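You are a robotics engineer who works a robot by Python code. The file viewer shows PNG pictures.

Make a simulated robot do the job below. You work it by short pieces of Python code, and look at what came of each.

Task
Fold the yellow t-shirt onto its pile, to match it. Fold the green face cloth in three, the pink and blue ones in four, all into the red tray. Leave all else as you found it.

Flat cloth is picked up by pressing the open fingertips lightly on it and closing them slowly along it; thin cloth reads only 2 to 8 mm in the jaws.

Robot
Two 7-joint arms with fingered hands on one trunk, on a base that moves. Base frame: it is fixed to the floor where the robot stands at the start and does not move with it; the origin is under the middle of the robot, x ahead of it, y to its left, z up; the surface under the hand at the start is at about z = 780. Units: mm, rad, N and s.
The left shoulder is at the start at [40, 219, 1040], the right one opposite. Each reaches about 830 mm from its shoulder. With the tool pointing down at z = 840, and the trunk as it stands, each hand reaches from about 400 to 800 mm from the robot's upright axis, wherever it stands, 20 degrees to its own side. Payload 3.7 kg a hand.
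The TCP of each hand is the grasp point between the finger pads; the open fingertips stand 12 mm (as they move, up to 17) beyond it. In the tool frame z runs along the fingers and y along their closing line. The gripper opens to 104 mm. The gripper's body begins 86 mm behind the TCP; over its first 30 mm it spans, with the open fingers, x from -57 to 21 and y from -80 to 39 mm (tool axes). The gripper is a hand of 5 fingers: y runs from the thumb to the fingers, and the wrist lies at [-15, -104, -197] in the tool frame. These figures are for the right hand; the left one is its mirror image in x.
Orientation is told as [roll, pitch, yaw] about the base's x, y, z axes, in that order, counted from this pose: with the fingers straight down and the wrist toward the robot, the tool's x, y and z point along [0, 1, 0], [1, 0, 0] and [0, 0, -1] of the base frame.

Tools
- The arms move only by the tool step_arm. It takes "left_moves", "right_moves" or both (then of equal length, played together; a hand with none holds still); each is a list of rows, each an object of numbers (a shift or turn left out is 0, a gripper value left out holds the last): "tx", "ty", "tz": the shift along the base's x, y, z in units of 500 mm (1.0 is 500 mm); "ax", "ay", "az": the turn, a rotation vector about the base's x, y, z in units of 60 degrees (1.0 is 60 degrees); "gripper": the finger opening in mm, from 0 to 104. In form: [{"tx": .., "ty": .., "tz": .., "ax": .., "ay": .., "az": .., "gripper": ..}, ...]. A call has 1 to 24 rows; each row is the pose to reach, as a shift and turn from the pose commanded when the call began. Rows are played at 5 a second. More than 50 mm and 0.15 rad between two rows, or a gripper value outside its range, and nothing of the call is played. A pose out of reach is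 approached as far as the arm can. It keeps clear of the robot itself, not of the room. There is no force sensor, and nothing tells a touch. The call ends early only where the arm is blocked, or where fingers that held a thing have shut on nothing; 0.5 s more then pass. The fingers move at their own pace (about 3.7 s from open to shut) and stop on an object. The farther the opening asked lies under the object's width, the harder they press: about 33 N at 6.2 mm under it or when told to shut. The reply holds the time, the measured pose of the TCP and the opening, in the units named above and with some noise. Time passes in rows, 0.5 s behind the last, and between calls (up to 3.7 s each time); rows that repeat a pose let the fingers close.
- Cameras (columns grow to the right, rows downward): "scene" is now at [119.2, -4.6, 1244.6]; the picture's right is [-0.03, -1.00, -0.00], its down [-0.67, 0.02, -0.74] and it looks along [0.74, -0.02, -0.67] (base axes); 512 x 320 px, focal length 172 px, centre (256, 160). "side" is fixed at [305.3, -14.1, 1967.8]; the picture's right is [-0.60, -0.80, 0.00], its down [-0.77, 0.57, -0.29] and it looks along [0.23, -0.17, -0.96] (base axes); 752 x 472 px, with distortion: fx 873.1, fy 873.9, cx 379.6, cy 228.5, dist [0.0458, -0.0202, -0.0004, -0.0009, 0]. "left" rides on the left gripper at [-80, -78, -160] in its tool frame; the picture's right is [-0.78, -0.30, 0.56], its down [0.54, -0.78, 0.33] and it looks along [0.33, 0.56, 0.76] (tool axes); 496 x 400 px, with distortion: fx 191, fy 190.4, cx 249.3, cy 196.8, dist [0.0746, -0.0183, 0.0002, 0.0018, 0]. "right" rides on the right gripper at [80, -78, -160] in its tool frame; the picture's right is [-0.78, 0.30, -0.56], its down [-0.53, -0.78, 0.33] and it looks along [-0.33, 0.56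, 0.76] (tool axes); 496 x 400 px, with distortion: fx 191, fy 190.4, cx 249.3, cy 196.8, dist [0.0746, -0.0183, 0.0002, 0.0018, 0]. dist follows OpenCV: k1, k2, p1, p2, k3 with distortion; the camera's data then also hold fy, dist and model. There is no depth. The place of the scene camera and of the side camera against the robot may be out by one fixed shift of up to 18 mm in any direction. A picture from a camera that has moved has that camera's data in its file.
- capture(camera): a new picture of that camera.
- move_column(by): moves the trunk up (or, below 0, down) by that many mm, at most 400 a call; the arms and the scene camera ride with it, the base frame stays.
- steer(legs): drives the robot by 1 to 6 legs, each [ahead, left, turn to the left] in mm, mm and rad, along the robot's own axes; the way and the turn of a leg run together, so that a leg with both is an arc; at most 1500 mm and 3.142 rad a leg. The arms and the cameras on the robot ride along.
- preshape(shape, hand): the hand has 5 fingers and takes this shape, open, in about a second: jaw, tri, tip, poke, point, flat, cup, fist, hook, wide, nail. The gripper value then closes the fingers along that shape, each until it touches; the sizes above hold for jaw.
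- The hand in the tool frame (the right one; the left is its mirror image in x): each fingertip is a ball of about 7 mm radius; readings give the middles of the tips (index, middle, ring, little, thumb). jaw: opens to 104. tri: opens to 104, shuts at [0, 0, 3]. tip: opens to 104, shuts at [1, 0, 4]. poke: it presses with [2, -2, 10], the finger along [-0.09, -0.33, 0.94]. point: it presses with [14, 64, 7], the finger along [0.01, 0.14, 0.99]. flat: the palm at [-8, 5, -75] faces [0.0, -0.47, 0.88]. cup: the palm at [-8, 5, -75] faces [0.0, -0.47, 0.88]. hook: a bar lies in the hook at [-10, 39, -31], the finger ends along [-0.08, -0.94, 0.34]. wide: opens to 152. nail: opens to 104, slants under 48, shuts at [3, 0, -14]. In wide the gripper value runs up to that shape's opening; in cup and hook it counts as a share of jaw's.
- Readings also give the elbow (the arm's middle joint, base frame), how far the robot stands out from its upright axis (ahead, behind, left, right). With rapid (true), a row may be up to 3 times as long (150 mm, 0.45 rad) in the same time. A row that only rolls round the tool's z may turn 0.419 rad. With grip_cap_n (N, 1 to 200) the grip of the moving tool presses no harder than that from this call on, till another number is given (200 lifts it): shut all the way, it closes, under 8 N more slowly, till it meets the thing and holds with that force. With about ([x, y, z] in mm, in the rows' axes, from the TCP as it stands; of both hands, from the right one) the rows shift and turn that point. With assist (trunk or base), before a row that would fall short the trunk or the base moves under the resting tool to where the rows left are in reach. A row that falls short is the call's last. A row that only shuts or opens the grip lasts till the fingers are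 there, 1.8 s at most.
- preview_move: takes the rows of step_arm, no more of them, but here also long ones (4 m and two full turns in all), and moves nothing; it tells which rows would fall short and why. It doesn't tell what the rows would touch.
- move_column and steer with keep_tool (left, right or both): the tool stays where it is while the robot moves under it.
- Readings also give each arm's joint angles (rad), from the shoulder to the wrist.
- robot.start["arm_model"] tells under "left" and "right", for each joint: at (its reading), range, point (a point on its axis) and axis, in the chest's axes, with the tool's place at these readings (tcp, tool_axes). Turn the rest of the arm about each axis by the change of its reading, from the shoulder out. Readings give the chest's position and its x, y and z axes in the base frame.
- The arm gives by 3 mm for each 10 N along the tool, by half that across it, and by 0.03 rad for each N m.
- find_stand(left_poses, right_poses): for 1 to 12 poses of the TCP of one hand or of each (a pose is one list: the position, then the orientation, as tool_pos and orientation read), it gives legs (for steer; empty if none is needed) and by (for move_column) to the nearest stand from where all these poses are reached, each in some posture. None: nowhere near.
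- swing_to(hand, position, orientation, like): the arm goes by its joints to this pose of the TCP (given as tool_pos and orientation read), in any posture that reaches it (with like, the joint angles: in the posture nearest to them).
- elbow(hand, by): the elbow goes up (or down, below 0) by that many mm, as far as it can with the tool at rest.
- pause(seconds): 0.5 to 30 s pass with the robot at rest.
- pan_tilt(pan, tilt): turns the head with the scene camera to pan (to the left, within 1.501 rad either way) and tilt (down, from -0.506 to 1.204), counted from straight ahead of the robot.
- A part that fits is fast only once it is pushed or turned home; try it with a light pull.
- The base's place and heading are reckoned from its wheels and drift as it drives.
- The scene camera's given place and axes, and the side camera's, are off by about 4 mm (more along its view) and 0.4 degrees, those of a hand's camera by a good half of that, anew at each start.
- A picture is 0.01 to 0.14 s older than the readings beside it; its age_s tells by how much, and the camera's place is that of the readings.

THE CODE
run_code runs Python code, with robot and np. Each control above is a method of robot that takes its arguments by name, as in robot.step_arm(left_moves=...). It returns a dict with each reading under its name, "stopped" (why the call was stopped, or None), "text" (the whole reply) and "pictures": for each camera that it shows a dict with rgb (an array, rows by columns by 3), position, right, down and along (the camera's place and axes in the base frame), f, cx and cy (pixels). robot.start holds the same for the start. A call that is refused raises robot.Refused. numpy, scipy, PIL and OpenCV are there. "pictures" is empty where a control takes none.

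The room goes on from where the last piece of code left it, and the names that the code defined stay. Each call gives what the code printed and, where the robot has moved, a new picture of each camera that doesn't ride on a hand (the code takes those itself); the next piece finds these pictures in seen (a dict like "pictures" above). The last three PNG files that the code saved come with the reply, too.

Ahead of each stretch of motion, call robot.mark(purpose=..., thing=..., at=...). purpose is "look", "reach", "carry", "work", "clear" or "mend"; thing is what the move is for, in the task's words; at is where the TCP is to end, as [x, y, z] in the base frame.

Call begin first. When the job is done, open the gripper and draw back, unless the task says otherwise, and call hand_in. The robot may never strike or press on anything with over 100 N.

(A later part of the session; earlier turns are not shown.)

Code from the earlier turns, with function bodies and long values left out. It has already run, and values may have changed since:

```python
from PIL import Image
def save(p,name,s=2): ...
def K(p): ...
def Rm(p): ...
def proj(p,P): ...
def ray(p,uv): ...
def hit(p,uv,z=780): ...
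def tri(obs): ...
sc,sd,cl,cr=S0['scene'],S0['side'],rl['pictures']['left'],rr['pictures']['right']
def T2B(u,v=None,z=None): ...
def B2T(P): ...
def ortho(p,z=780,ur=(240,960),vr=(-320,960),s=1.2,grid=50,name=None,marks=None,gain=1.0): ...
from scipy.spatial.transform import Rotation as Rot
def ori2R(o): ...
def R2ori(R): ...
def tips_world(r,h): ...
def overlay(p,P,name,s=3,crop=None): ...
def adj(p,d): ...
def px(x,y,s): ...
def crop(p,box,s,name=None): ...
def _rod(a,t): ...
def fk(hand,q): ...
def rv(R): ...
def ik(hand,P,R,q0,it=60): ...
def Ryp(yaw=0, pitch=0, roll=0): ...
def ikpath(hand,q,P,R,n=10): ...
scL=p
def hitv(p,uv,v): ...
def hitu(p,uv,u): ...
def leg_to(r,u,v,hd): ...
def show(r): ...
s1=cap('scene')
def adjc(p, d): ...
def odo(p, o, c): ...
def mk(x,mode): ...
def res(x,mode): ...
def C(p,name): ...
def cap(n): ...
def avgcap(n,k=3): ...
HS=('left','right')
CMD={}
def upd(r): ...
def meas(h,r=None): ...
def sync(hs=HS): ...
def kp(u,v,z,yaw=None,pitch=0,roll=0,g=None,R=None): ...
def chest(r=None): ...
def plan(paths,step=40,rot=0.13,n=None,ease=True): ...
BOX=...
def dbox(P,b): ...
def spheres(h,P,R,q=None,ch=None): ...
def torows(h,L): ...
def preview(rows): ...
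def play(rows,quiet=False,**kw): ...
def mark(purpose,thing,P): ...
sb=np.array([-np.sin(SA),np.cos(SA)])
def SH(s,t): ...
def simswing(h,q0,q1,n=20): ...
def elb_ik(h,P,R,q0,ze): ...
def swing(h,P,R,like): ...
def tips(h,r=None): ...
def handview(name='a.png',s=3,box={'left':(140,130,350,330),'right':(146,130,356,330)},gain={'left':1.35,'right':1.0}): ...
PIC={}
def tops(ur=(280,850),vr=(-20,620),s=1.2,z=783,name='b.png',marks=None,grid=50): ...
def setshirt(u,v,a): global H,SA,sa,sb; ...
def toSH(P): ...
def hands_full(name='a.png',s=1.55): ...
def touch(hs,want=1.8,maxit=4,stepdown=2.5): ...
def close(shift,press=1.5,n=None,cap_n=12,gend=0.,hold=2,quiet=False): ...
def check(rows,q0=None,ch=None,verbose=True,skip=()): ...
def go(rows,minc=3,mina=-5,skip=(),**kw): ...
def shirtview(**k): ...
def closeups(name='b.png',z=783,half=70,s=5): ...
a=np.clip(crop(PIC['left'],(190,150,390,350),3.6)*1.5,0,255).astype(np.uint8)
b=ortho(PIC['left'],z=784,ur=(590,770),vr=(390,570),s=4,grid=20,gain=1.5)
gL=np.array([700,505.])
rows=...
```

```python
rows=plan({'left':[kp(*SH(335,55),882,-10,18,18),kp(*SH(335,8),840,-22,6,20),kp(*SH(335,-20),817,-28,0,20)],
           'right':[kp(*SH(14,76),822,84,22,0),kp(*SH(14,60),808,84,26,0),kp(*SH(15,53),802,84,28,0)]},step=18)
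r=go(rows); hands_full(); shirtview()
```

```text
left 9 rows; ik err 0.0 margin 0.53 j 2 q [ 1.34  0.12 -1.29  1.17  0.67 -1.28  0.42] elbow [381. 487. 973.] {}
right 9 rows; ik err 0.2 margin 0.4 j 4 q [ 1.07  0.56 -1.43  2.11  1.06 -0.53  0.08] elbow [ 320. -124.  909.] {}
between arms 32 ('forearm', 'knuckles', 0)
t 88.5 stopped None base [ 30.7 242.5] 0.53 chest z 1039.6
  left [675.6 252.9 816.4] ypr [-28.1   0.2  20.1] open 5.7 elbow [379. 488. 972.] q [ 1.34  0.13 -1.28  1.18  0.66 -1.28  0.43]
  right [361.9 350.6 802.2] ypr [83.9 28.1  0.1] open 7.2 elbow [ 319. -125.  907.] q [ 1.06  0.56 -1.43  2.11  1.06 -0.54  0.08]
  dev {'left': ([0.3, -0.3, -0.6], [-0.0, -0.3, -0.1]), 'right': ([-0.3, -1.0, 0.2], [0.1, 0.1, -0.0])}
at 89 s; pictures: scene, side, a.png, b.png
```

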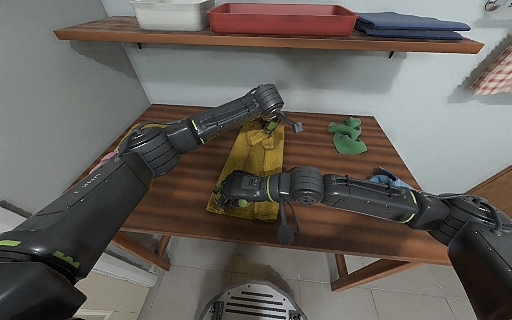

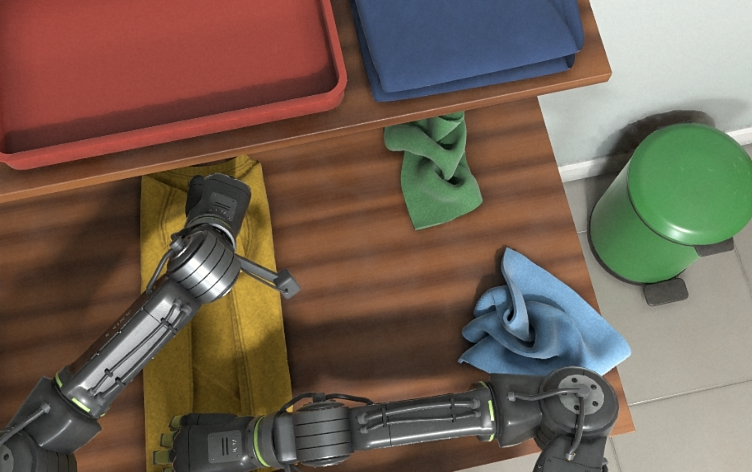

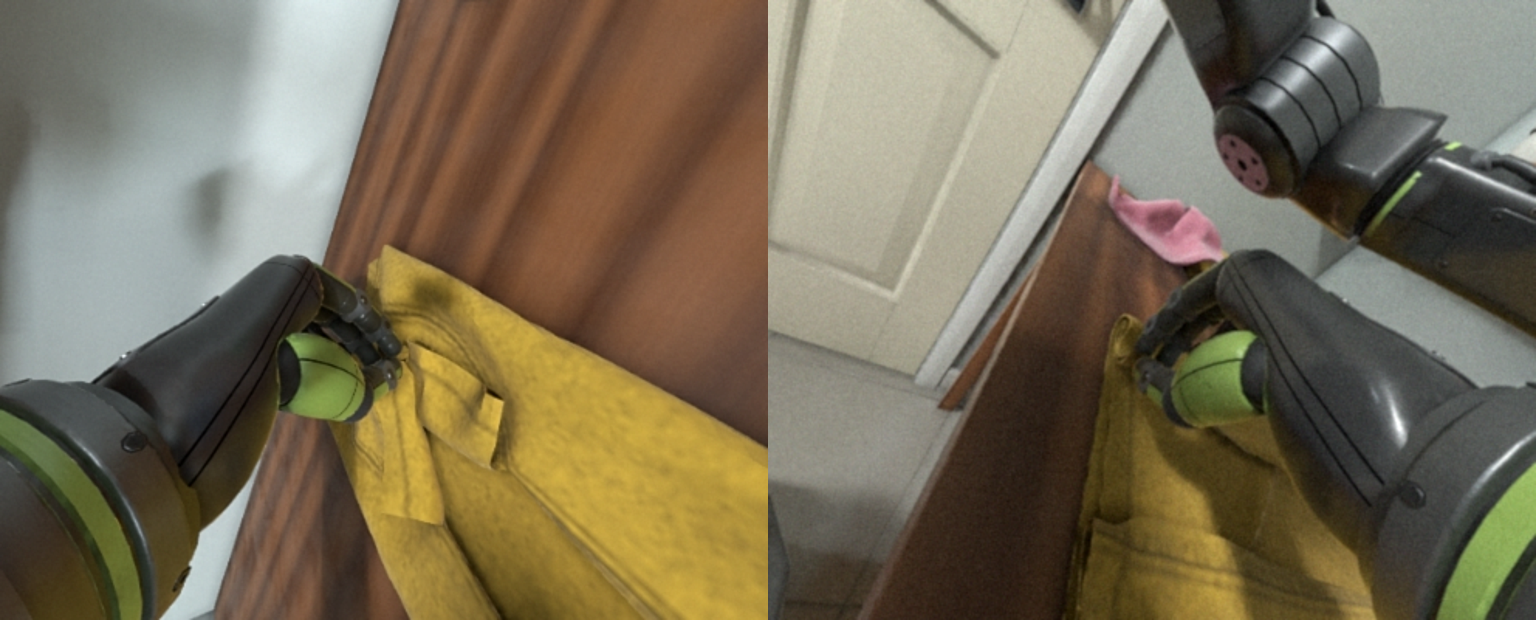

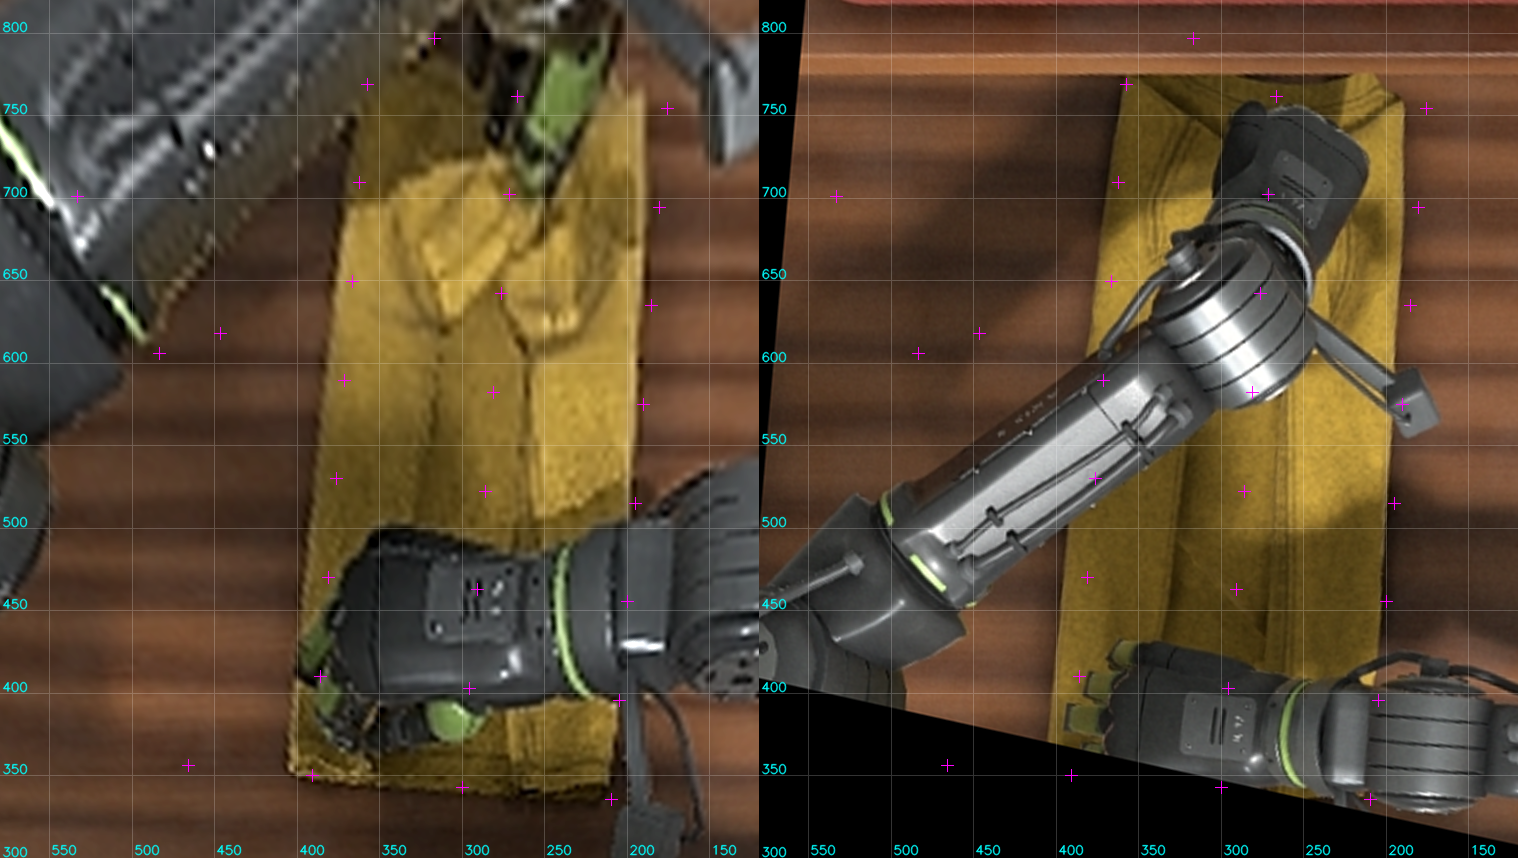

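```python
rows=plan({'left':[kp(*SH(335,-20),817),kp(*SH(335,-22),818,-28,0,18,g=22),kp(*SH(330,-26),842,-28,2,10,g=26)],
           'right':[kp(*SH(15,37),801,84,28,0),kp(*SH(15,35),804,84,24,0,g=22),kp(*SH(17,26),830,80,16,0,g=26)]},step=[8,10,18])
r=go(rows)
mark('clear','yellow t-shirt',(620,400,880))
rows=plan({'left':[kp(650,330,872,-26,12,0),kp(620,400,880,-22,14,0,g=30)],'right':[kp(430,240,870,60,12,0),kp(580,130,880,25,14,0,g=30)]},step=40)
r=go(rows); shirtview(); hands_full()
```

```text
left 8 rows; ik err 0.0 margin 0.53 j 2 q [ 1.33  0.18 -1.18  1.22  0.78 -1.25  0.42] elbow [379. 503. 973.] {'shelf': (27, 'wrist', 7)}
right 8 rows; ik err 0.1 margin 0.32 j 4 q [ 1.22  0.55 -1.39  2.19  1.1  -0.83  0.28] elbow [ 340. -121.  947.] {}
between arms 59 ('forearm', 'knuckles', 7)
t 90.7 stopped None base [ 30.7 242.6] 0.53 chest z 1039.5
  left [670.  248.  842.2] ypr [-28.1   2.   10.2] open 25.8 elbow [378. 504. 973.] q [ 1.33  0.18 -1.17  1.23  0.78 -1.26  0.41]
  right [362.1 323.7 830.2] ypr [80.  16.2 -0.2] open 25.5 elbow [ 339. -121.  947.] q [ 1.22  0.55 -1.39  2.2   1.09 -0.84  0.28]
  dev {'left': ([0.1, 0.4, 0.2], [0.2, -0.1, -0.1]), 'right': ([0.1, -0.9, 0.2], [0.2, -0.2, -0.0])}
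left 8 rows; ik err 0.2 margin 0.71 j 2 q [ 1.14  0.75 -0.95  1.78  0.89 -1.14  0.51] elbow [296. 669. 948.] {'shelf': (33, 'wrist', 0)}
right 8 rows; ik err 0.0 margin 0.28 j 4 q [ 1.32  0.82 -1.23  1.94  0.9  -1.07  0.74] elbow [ 300. -191.  989.] {}
between arms 58 ('cam', 'knuckles', 2)
t 92.9 stopped None base [ 30.7 242.5] 0.53 chest z 1039.3
  left [619.8 400.8 879.7] ypr [-21.9  14.    0.1] open 29.6 elbow [293. 670. 950.] q [ 1.14  0.76 -0.96  1.78  0.89 -1.14  0.51]
  right [580.7 130.  880.1] ypr [25.  14.1  0.2] open 28.9 elbow [ 299. -193.  988.] q [ 1.31  0.82 -1.22  1.94  0.9  -1.08  0.74]
  dev {'left': ([-0.2, 0.8, -0.3], [0.1, -0.0, 0.1]), 'right': ([0.7, -0.0, 0.1], [0.2, 0.0, 0.1])}
at 93 s; pictures: scene, side, b.png, a.png
```

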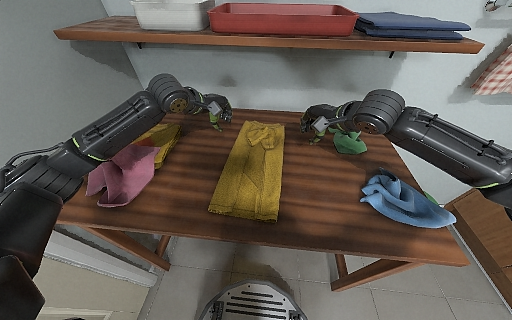

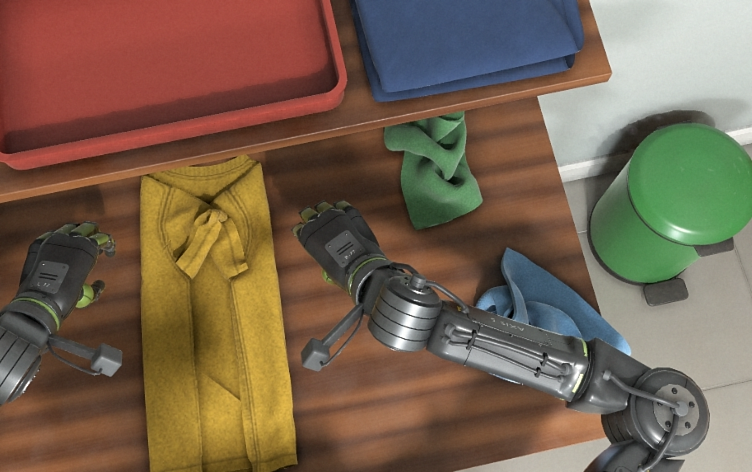

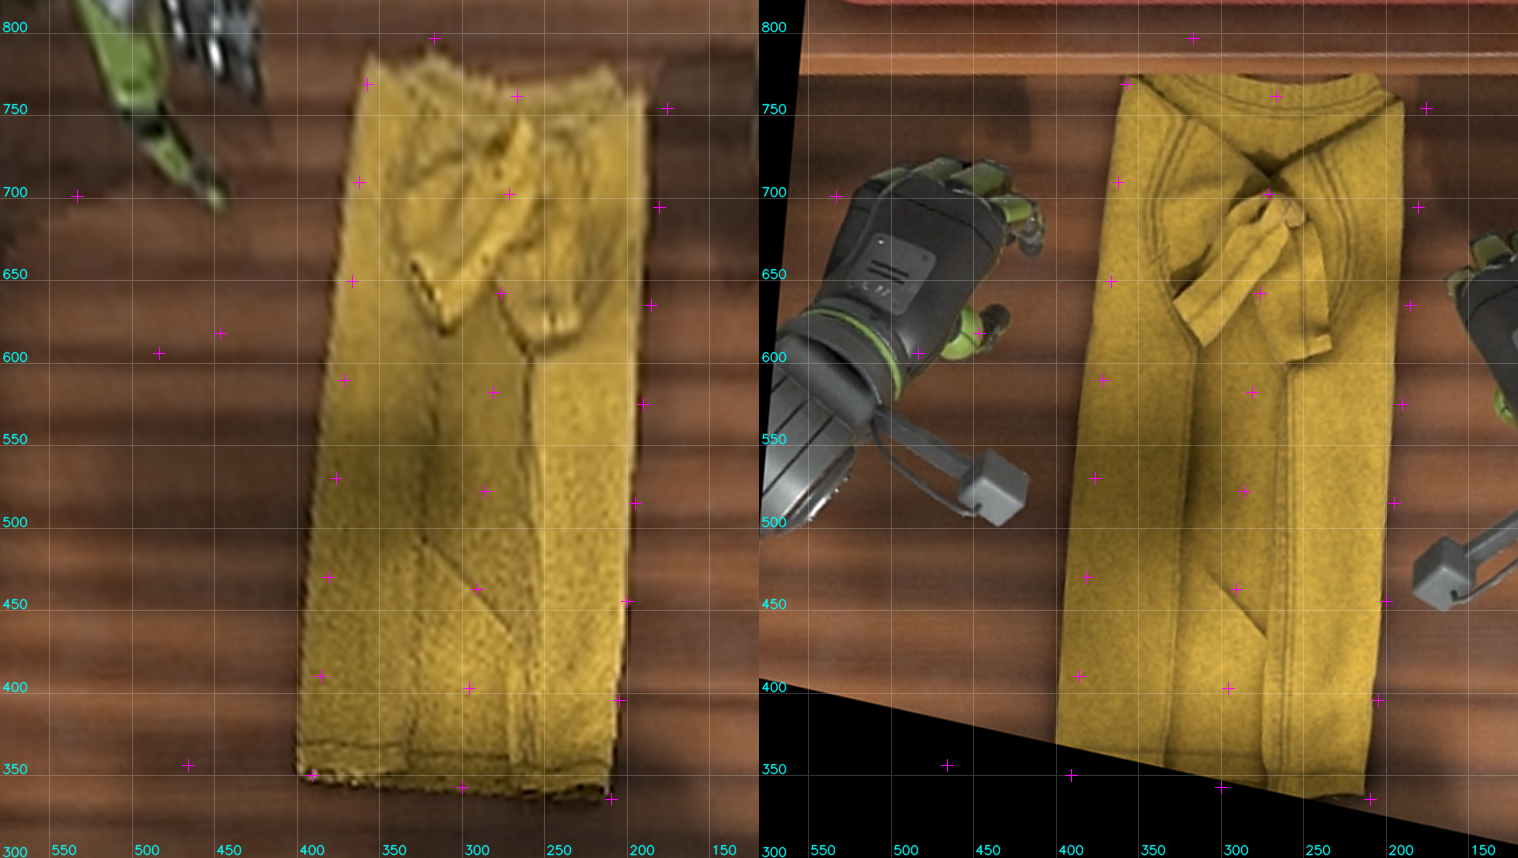

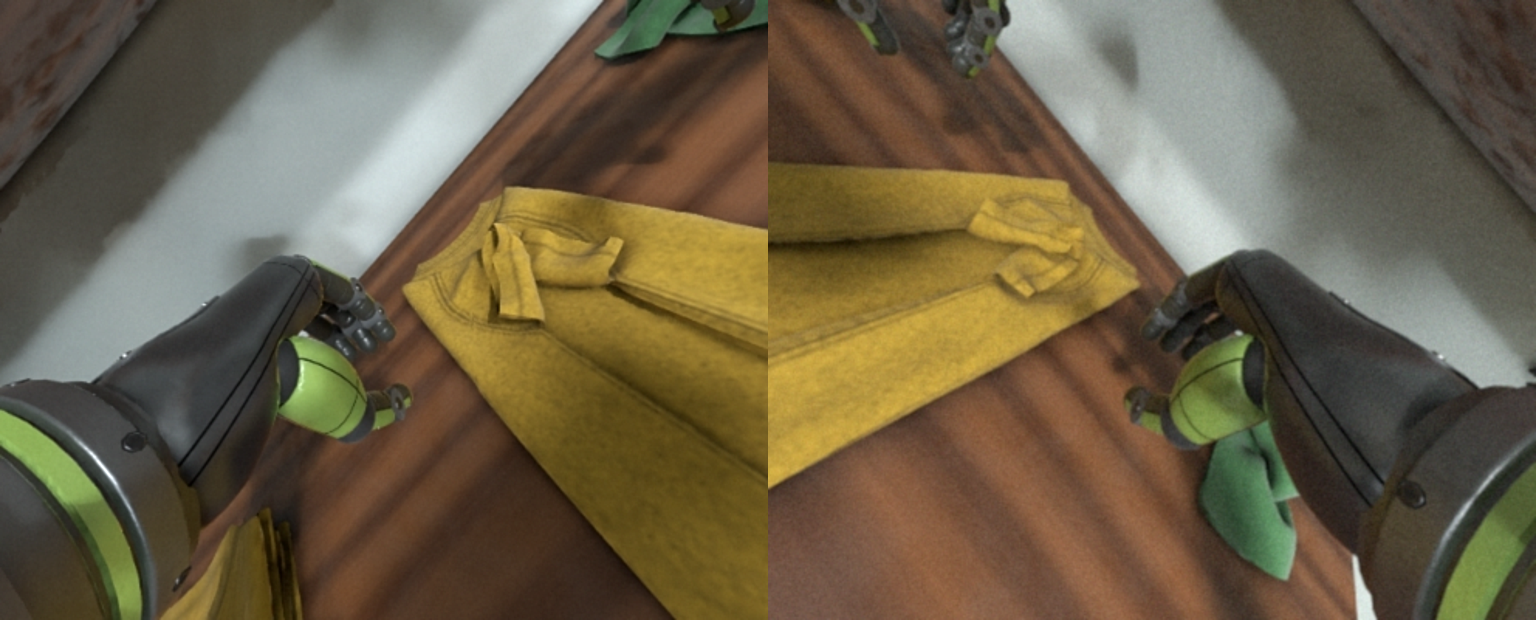

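```python
setshirt(343.5,306.5,-4.5)
def ydir(yaw): return np.array([np.cos(np.radians(yaw)),np.sin(np.radians(yaw))])
yL,yR=-4.5-33,-4.5+33
gL=SH(-7,84)+22.5*ydir(yL); gR=SH(-7,-84)+22.5*ydir(yR); print(gL,gR)
mark('reach','yellow t-shirt',(*gL,796))
rows=plan({'left':[kp(480,395,870,-30,8,0),kp(*(gL+[6,0]),822,yL,3,0,g=30),kp(*gL,805)],'right':[kp(460,200,865,28,8,0),kp(*(gR+[6,0]),818,yR,3,0,g=30),kp(*gR,800)]},step=[42,35,10])
qq=check(rows)
sv=dict(CMD)
for h in rows: CMD[h]=rows[h][-1]
f=plan({'left':[kp(*SH(110,72),885,yL,0,0),kp(*SH(215,72),960,yL,5,0),kp(*SH(310,70),885,yL,16,0),kp(*SH(382,68),822,yL,10,0)],'right':[kp(*SH(110,-72),880,yR,0,0),kp(*SH(215,-72),955,yR,5,0),kp(*SH(310,-70),880,yR,16,0),kp(*SH(382,-68),816,yR,10,0)]})
check(f,q0=qq); CMD.update(sv); preview({h:rows[h][::2]+f[h] for h in rows})
```

```text
[360.96 377.09] [349.7  234.04]
left 9 rows; ik err 33.8 margin 0.07 j 6 q [ 0.3   0.29 -0.17  2.43  0.7  -1.94  0.02] elbow [180. 552. 754.] {'handle': (12, 'elbow', 4), 'table': (18, 'forearm', 8)}
right 9 rows; ik err 1.6 margin 0.03 j 4 q [ 1.21  0.51 -1.48  2.48  0.61 -1.64  1.35] elbow [ 343. -109.  940.] {}
between arms 43 ('cam', 'cam', 6)
left 12 rows; ik err 0.1 margin 0.05 j 4 q [ 1.08  0.14 -0.41  0.95  0.77 -1.18 -0.4 ] elbow [358. 502. 908.] {'shelf': (19, 'wrist', 10), 'table': (-21, 'elbow', 1)}
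right 12 rows; ik err 0.1 margin 0.1 j 4 q [ 1.33  0.31 -1.27  1.08  1.04 -0.86  0.3 ] elbow [375. -50. 972.] {'shelf': (37, 'wrist', 10)}
between arms 35 ('cam', 'cam', 2)
PREVIEW: left hand would fall short: row 4, 5 (row 4: joint 4 at its end (1 is at the shoulder); short by 21.0 mm and 0.035 rad; another posture of the arm reaches the last pose; with assist the robot looks for a place from which the rows are in reach)
at 93 s; pictures: scene, side
```

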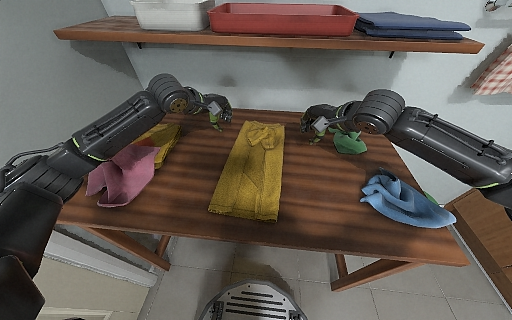

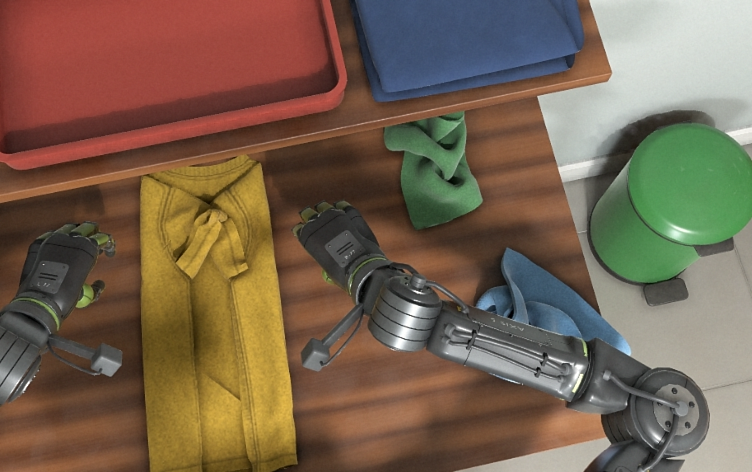

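```python
yL,yR=-4.5-76,-4.5+76
gL=SH(13,93.5+9)+21*ydir(yL); gR=SH(13,-93.5-9)+21*ydir(yR); print(gL,gR)
rows=plan({'left':[kp(480,395,870,-50,8,0),kp(*(gL+[6,0]),822,yL,3,0,g=27),kp(*gL,806)],'right':[kp(460,200,865,50,8,0),kp(*(gR+[6,0]),818,yR,3,0,g=27),kp(*gR,801)]},step=[42,35,10])
qq=check(rows)
sv=dict(CMD)
for h in rows: CMD[h]=rows[h][-1]
def lean(yaw,a,pitch=0):  # tip the fingers away from the robot by a degrees about the shirt's cross axis
    return Rot.from_rotvec(-np.radians(a)*np.r_[sb,0]).as_matrix()@Ryp(yaw,pitch,0)
f=plan({'left':[kp(*SH(110,74),885,R=lean(yL,0)),kp(*SH(215,74),965,R=lean(yL,12)),kp(*SH(310,72),885,R=lean(yL,30)),kp(*SH(385,68),822,R=lean(yL,26))],
        'right':[kp(*SH(110,-74),880,R=lean(yR,0)),kp(*SH(215,-74),960,R=lean(yR,12)),kp(*SH(310,-72),880,R=lean(yR,30)),kp(*SH(385,-68),816,R=lean(yR,26))]})
check(f,q0=qq); CMD.update(sv); t=preview({h:rows[h][::2]+f[h] for h in rows})
if 'every row' in t:
    r=go(rows); closeups(z=786); handview(s=3.6)
```

```text
[367.97 386.95] [355.08 223.21]
left 10 rows; ik err 0.2 margin 0.26 j 4 q [ 0.91  1.11 -0.97  2.26  1.61 -1.09 -0.41] elbow [200. 742. 952.] {'handle': (-9, 'elbow', 6)}
right 10 rows; ik err 0.0 margin 0.18 j 4 q [ 1.22  0.77 -1.39  2.34  1.13 -1.02  0.33] elbow [ 302. -181.  961.] {}
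between arms 75 ('knuckles', 'knuckles', 8)
left 12 rows; ik err 0.1 margin 0.36 j 4 q [ 1.27  0.31 -0.96  0.82  1.52 -1.02 -1.3 ] elbow [368. 546. 960.] {'shelf': (13, 'wrist', 10), 'white': (38, 'wrist', 9), 'handle': (19, 'elbow', 0)}
right 12 rows; ik err 0.2 margin 0.28 j 4 q [ 1.36  0.32 -1.31  1.01  1.45 -0.77 -0.8 ] elbow [375. -54. 979.] {'shelf': (31, 'wrist', 10)}
between arms 40 ('knuckles', 'knuckles', 11)
PREVIEW: every row is in reach
left 10 rows; ik err 0.2 margin 0.26 j 4 q [ 0.91  1.11 -0.97  2.26  1.61 -1.09 -0.41] elbow [200. 742. 952.] {'handle': (-9, 'elbow', 6)}
right 10 rows; ik err 0.0 margin 0.18 j 4 q [ 1.22  0.77 -1.39  2.34  1.13 -1.02  0.33] elbow [ 302. -181.  961.] {}
between arms 75 ('knuckles', 'knuckles', 8)
Traceback (most recent call last):
  File "code54", line 14, in <module>
    r=go(rows); closeups(z=786); handview(s=3.6)
  File "code40", line 26, in go
    if c['clear']<minc or c['arms']<mina: raise RuntimeError('clearance too small, nothing moved')
                                          ^^^^^^^^^^^^^^^^^^^^^^^^^^^^^^^^^^^^^^^^^^^^^^^^^^^^^^^^
RuntimeError: clearance too small, nothing moved
at 93 s; pictures: scene, side
```

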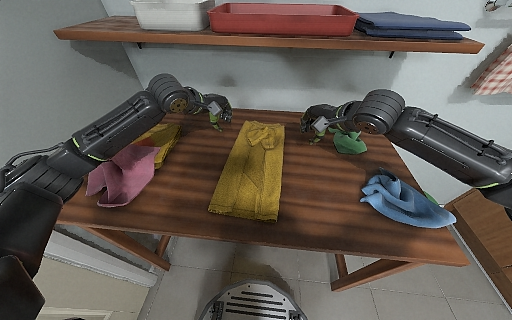

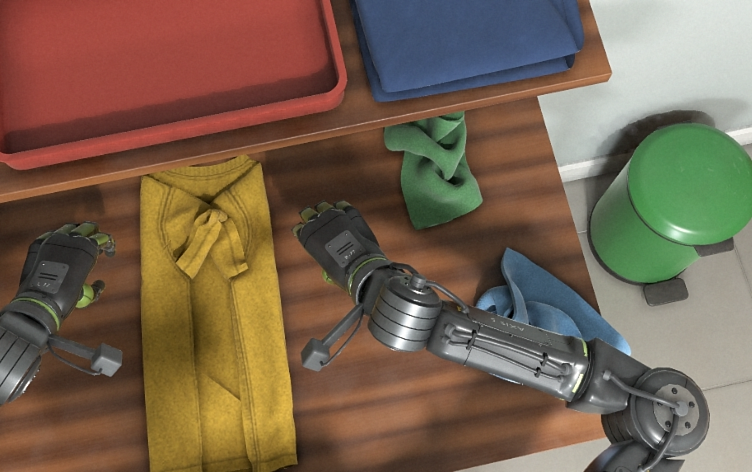

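```python
p=C(s1,'scene'); print('door foot',B2T(hit(p,[px(462,865,3),px(418,955,3)],0)))
p=C(sc,'scene'); print('door foot',B2T(hit(p,[px(440,770,3),px(320,920,3)],0)),'frame',B2T(hit(p,[px(452,762,3),px(470,745,3)],0)))
print('wall corner line',B2T(tri([(C(sc,'scene'),px(553,305,3)),(C(s1,'scene'),px(452,306,3))])[0]))
for pp,uv in ((C(sc,'scene'),px(470,5,3)),(C(s1,'scene'),px(303,5,3))): print(B2T(hitu(pp,uv,890)))
pl=C(scL,'scene')
for v in (800,820,840,870): print(v,B2T(hitv(pl,px(922,157,3),v)),B2T(hitv(pl,px(1030,160,3),v)))
crop(scL,(285,15,375,90),12,'a.png');
```

```text
door foot [[217.83 834.18   0.  ]
 [ 89.83 846.29   0.  ]]
door foot [[212.72 860.34   0.  ]
 [-57.94 851.81   0.  ]] frame [[235.11 849.55   0.  ]
 [277.65 841.38   0.  ]]
wall corner line [873.74 841.72 792.5 ]
[ 890.    855.33 1239.26]
[ 890.    861.19 1153.87]
800 [  35.13  800.   1015.91] [ 154.65  800.   1021.1 ]
820 [  36.06  820.   1010.24] [ 158.95  820.   1015.58]
840 [  36.98  840.   1004.57] [ 163.25  840.   1010.06]
870 [ 38.38 870.   996.07] [ 169.7   870.   1001.78]
at 93 s; pictures: a.png
```

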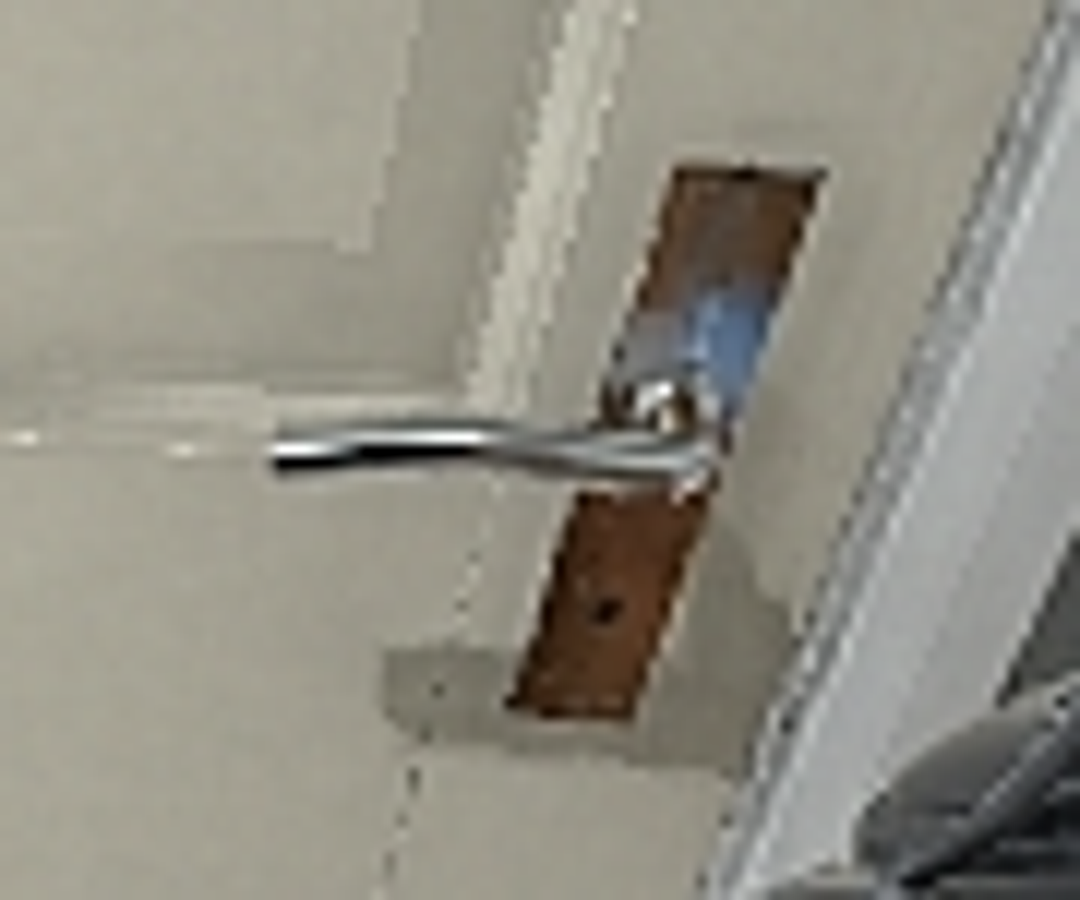

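```python
BOX['handle']=((25,785,1005),(168,860,1030)); BOX['frame']=((215,832,0),(295,860,2100)); BOX['leftwall']=((-2000,848,0),(2000,2000,3000))
yL,yR=-4.5-80,-4.5+78
gL=SH(14,93.5+9)+21*ydir(yL); gR=SH(14,-93.5-9)+21*ydir(yR)
rows=plan({'left':[kp(490,372,848,-55,4,0),kp(*(gL+[10,-4]),818,yL,2,0,g=27),kp(*gL,806)],'right':[kp(460,190,865,50,8,0),kp(*(gR+[6,0]),818,yR,3,0,g=27),kp(*gR,801)]},step=[42,35,10])
r=go(rows); closeups(z=786); handview(s=3.6)
```

```text
left 11 rows; ik err 0.2 margin 0.28 j 4 q [ 0.94  1.08 -0.98  2.23  1.65 -1.14 -0.48] elbow [208. 737. 951.] {'handle': (14, 'elbow', 10), 'frame': (27, 'elbow', 10)}
right 11 rows; ik err 0.0 margin 0.19 j 4 q [ 1.22  0.78 -1.39  2.32  1.17 -1.01  0.27] elbow [ 302. -181.  962.] {}
between arms 69 ('knuckles', 'knuckles', 8)
t 95.9 stopped None base [ 30.7 242.5] 0.53 chest z 1039.7
  left [366.7 387.3 806.5] ypr [-84.4   2.1   0. ] open 27.0 elbow [205. 738. 952.] q [ 0.93  1.09 -0.97  2.23  1.66 -1.13 -0.48]
  right [354.9 223.  801.4] ypr [73.6  2.8  0. ] open 27.0 elbow [ 303. -181.  965.] q [ 1.24  0.77 -1.4   2.32  1.18 -1.01  0.28]
  dev {'left': ([-0.9, 0.7, 0.5], [-0.1, -0.0, 0.1]), 'right': ([-0.5, -0.4, 0.4], [-0.2, 0.1, 0.1])}
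at 96 s; pictures: scene, side, b.png, a.png
```

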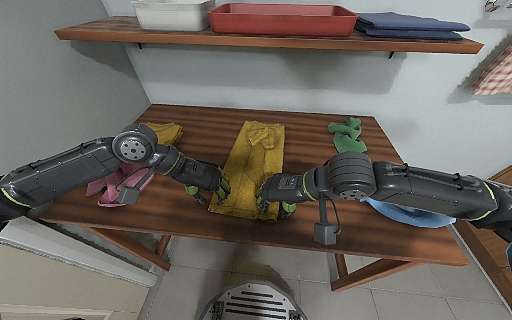

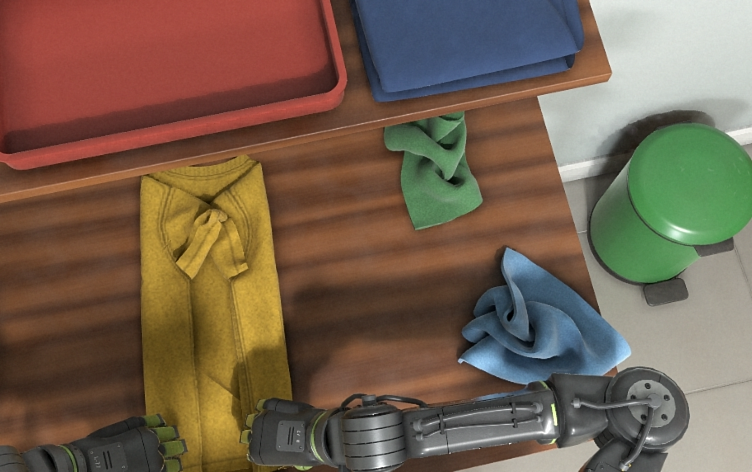

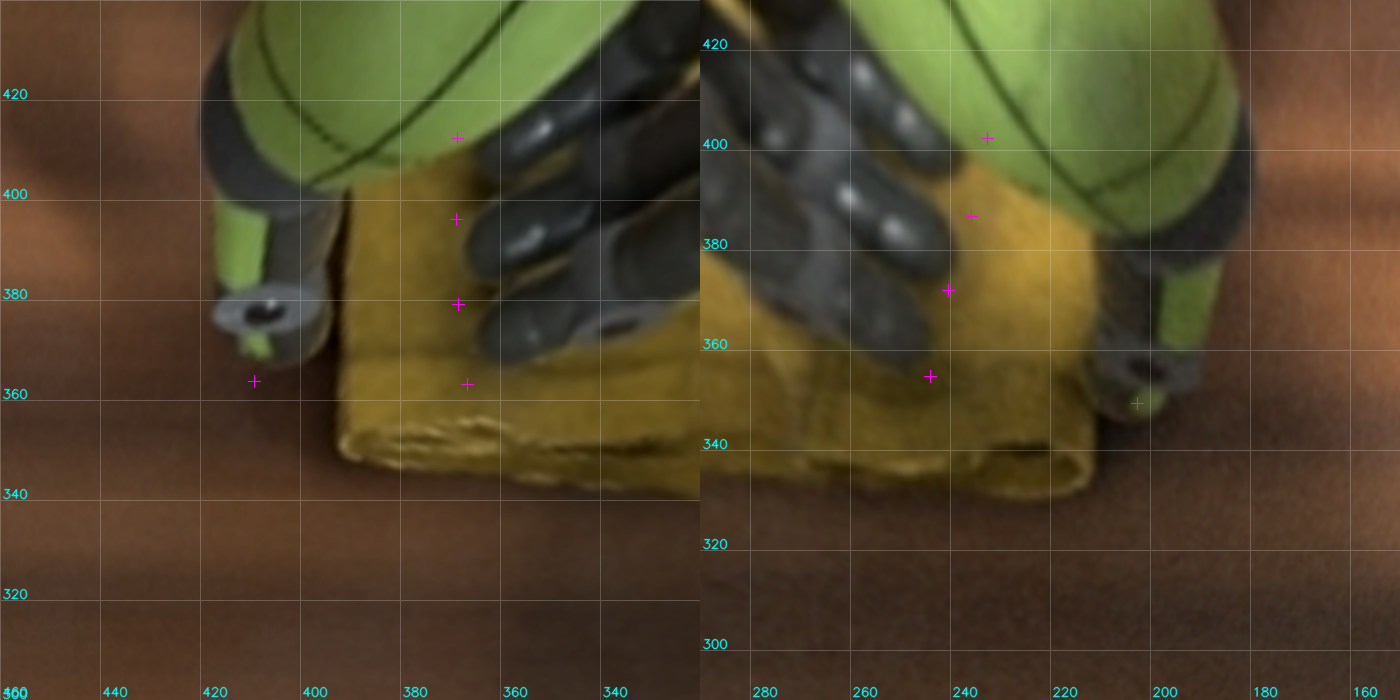

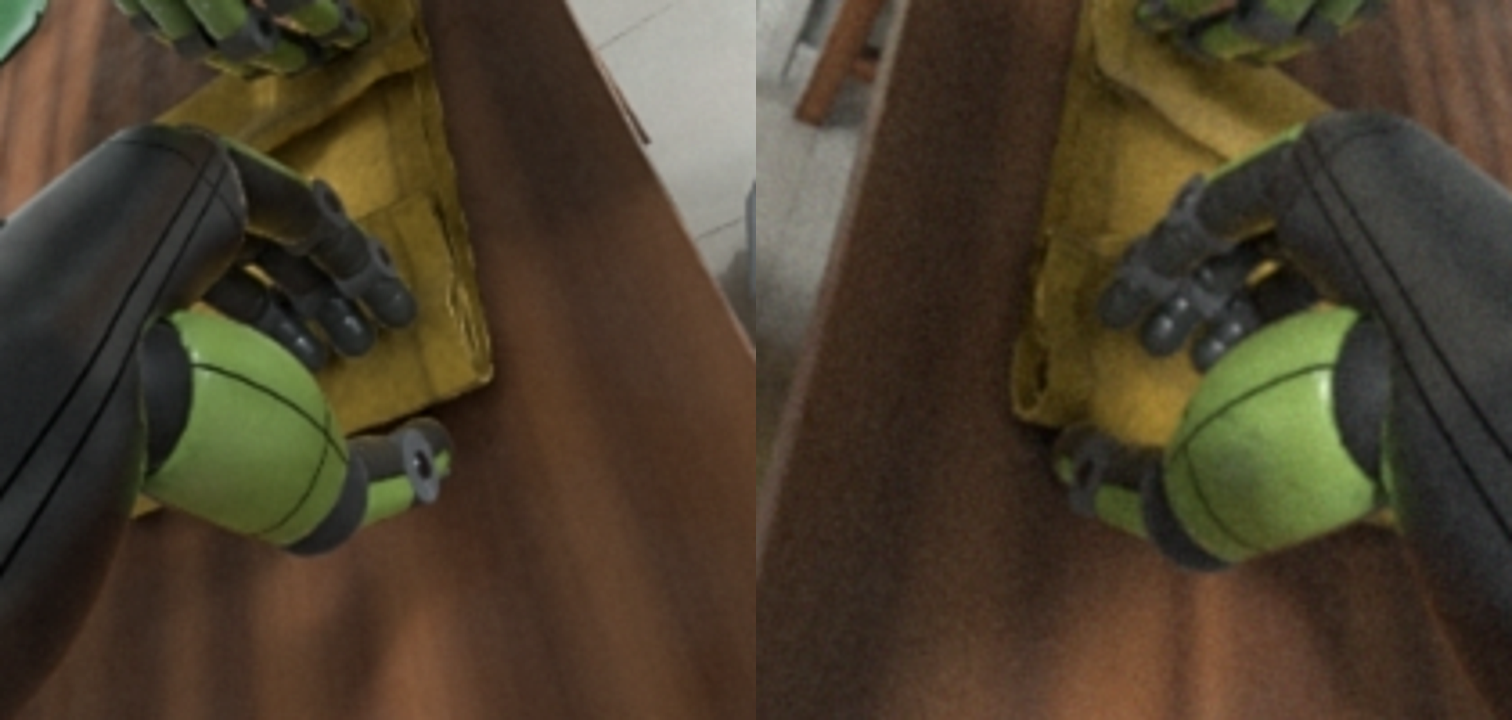

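```python
gL=gL+[1,-7]; gR=gR+[0,0]
rows=plan({'left':[kp(*gL,801),kp(*gL,795)],'right':[kp(*gR,796),kp(*gR,790)]},step=[8,5])
r=play(rows); touch(HS)
mark('work','yellow t-shirt',(*gL,796))
r=close({'left':8,'right':8},n=6)
handview(s=3.6)
```

```text
t 97.1 stopped None base [ 30.7 242.5] 0.53 chest z 1039.8
  left [368.1 380.2 796.4] ypr [-84.3   2.3   0.1] open 27.4 elbow [208. 732. 946.] q [ 0.91  1.06 -0.99  2.22  1.62 -1.12 -0.48]
  right [355.8 222.6 792.6] ypr [73.5  3.1 -0.1] open 27.4 elbow [ 300. -182.  959.] q [ 1.21  0.78 -1.41  2.32  1.14 -0.99  0.27]
  dev {'left': ([-0.4, 0.5, 1.4], [-0.3, -0.1, 0.2]), 'right': ([0.4, -0.7, 2.6], [0.1, -0.1, -0.0])}
touch {'left': (np.float64(1.4), [793.4, 794.4, 796.7, 809.5, 792.9]), 'right': (np.float64(2.6), [789.7, 789.1, 793.0, 805.2, 788.4])}
t 99.2 stopped None base [ 30.7 242.5] 0.53 chest z 1039.8
  left [368.4 372.6 796.6] ypr [-84.3   2.2   0.1] open 9.9 elbow [215. 728. 943.] q [ 0.92  1.04 -1.    2.22  1.6  -1.13 -0.44]
  right [358.  230.1 792.7] ypr [73.5  3.1 -0.1] open 9.9 elbow [ 306. -175.  958.] q [ 1.22  0.75 -1.41  2.3   1.14 -1.    0.28]
  dev {'left': ([-0.9, 0.9, 1.7], [-0.2, -0.1, 0.2]), 'right': ([0.3, -0.9, 1.6], [0.1, -0.1, -0.0])}
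left opening 9.9 [[-5.8, 10.2, 3.5], [10.0, 10.0, 3.2], [26.8, 8.2, 1.3], [43.5, 10.0, -11.3], [-0.7, -3.9, -0.2]]
right opening 9.9 [[5.7, 9.9, 3.2], [-11.4, 10.1, 3.0], [-28.3, 7.8, 1.6], [-43.0, 9.3, -12.2], [0.8, -5.3, 0.9]]
at 99 s; pictures: scene, side, a.png
```

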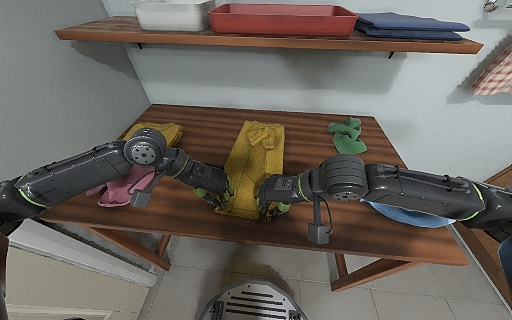

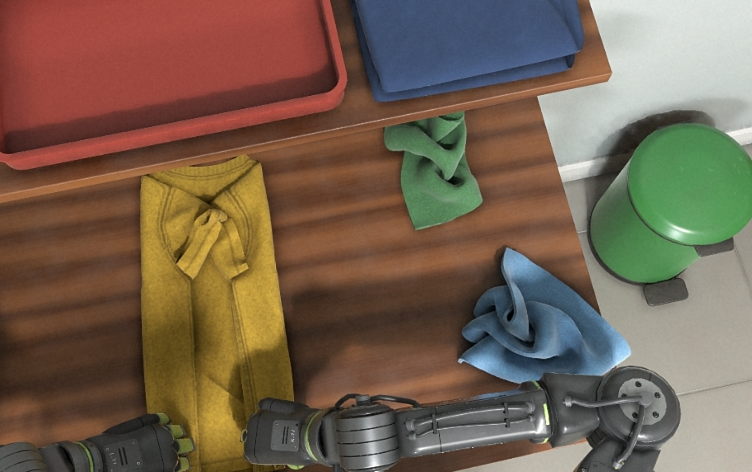

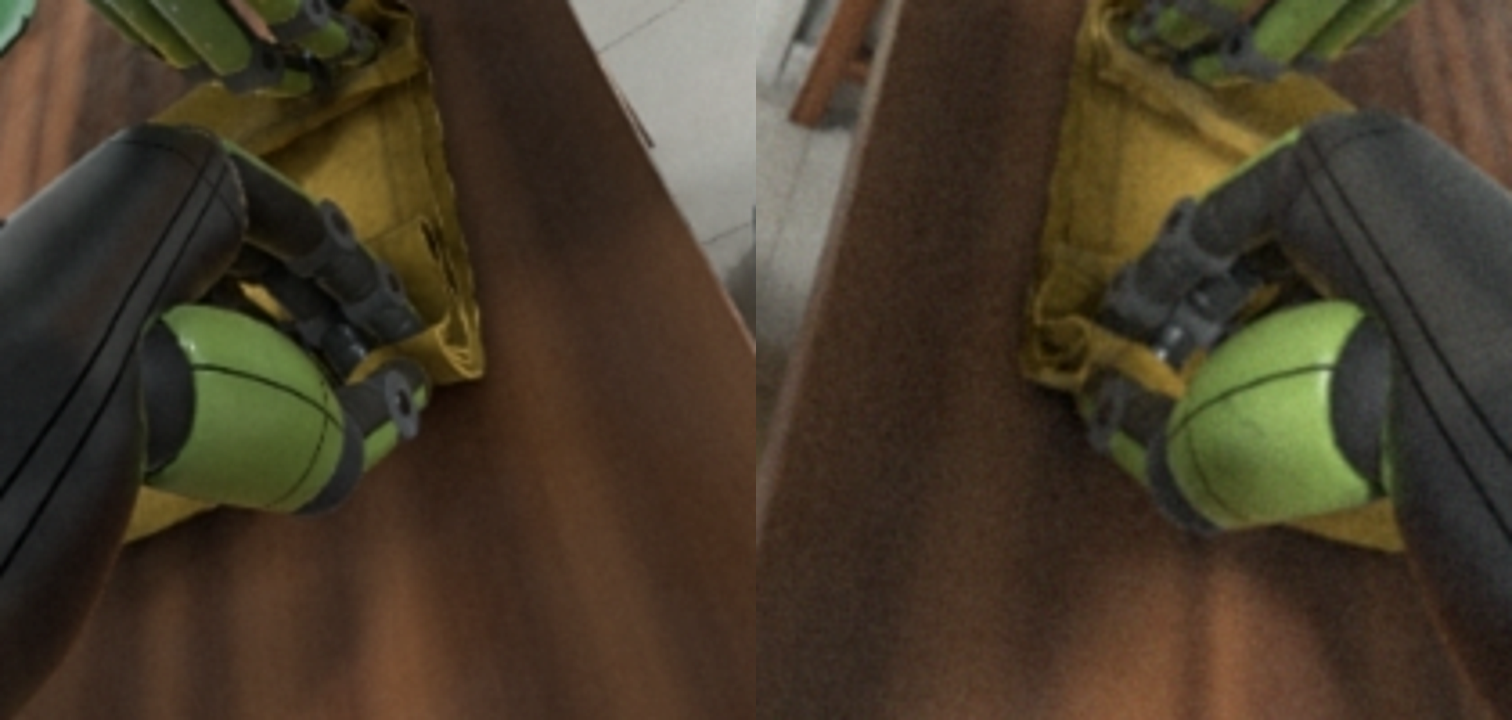

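```python
print(toSH(CMD['left'][0]),toSH(CMD['right'][0]))
mark('work','yellow t-shirt',(*SH(362,70),822))
def both(keys,half=72,dzl=5):
    return {'left':[kp(*SH(s,half),z+dzl,R=lean(yL,a)) for s,z,a in keys],'right':[kp(*SH(s,-half),z,R=lean(yR,a)) for s,z,a in keys]}
rows=plan(both([(32,822,0),(110,900,0),(205,958,10),(290,895,28),(340,845,30),(360,822,28)]),step=[16,30,30,30,25,16])
r=go(rows); shirtview(); hands_full()
```

```text
[20.58 67.04] [ 20.03 -74.13]
left 18 rows; ik err 0.0 margin 0.3 j 4 q [ 1.23  0.4  -0.97  1.01  1.5  -1.04 -1.27] elbow [354. 574. 951.] {'shelf': (11, 'wrist', 14), 'white': (35, 'wrist', 13), 'handle': (32, 'elbow', 0), 'frame': (38, 'elbow', 0)}
right 18 rows; ik err 0.0 margin 0.23 j 4 q [ 1.34  0.41 -1.32  1.2   1.36 -0.77 -0.7 ] elbow [365. -79. 978.] {'shelf': (39, 'wrist', 14)}
between arms 46 ('knuckles', 'knuckles', 15)
t 103.5 stopped None base [ 30.7 242.5] 0.53 chest z 1039.5
  left [707.8 349.9 826.8] ypr [-86.    4.7  27.7] open 3.4 elbow [353. 576. 949.] q [ 1.22  0.41 -0.95  1.04  1.49 -1.05 -1.26]
  right [697.7 205.6 821.7] ypr [ 75.    5.9 -27.5] open 6.8 elbow [365. -82. 975.] q [ 1.33  0.41 -1.3   1.22  1.34 -0.78 -0.7 ]
  dev {'left': ([-0.2, -0.1, -0.2], [-0.0, -0.0, -0.3]), 'right': ([0.9, -0.9, -0.3], [0.3, -0.1, 0.1])}
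at 104 s; pictures: scene, side, b.png, a.png
```

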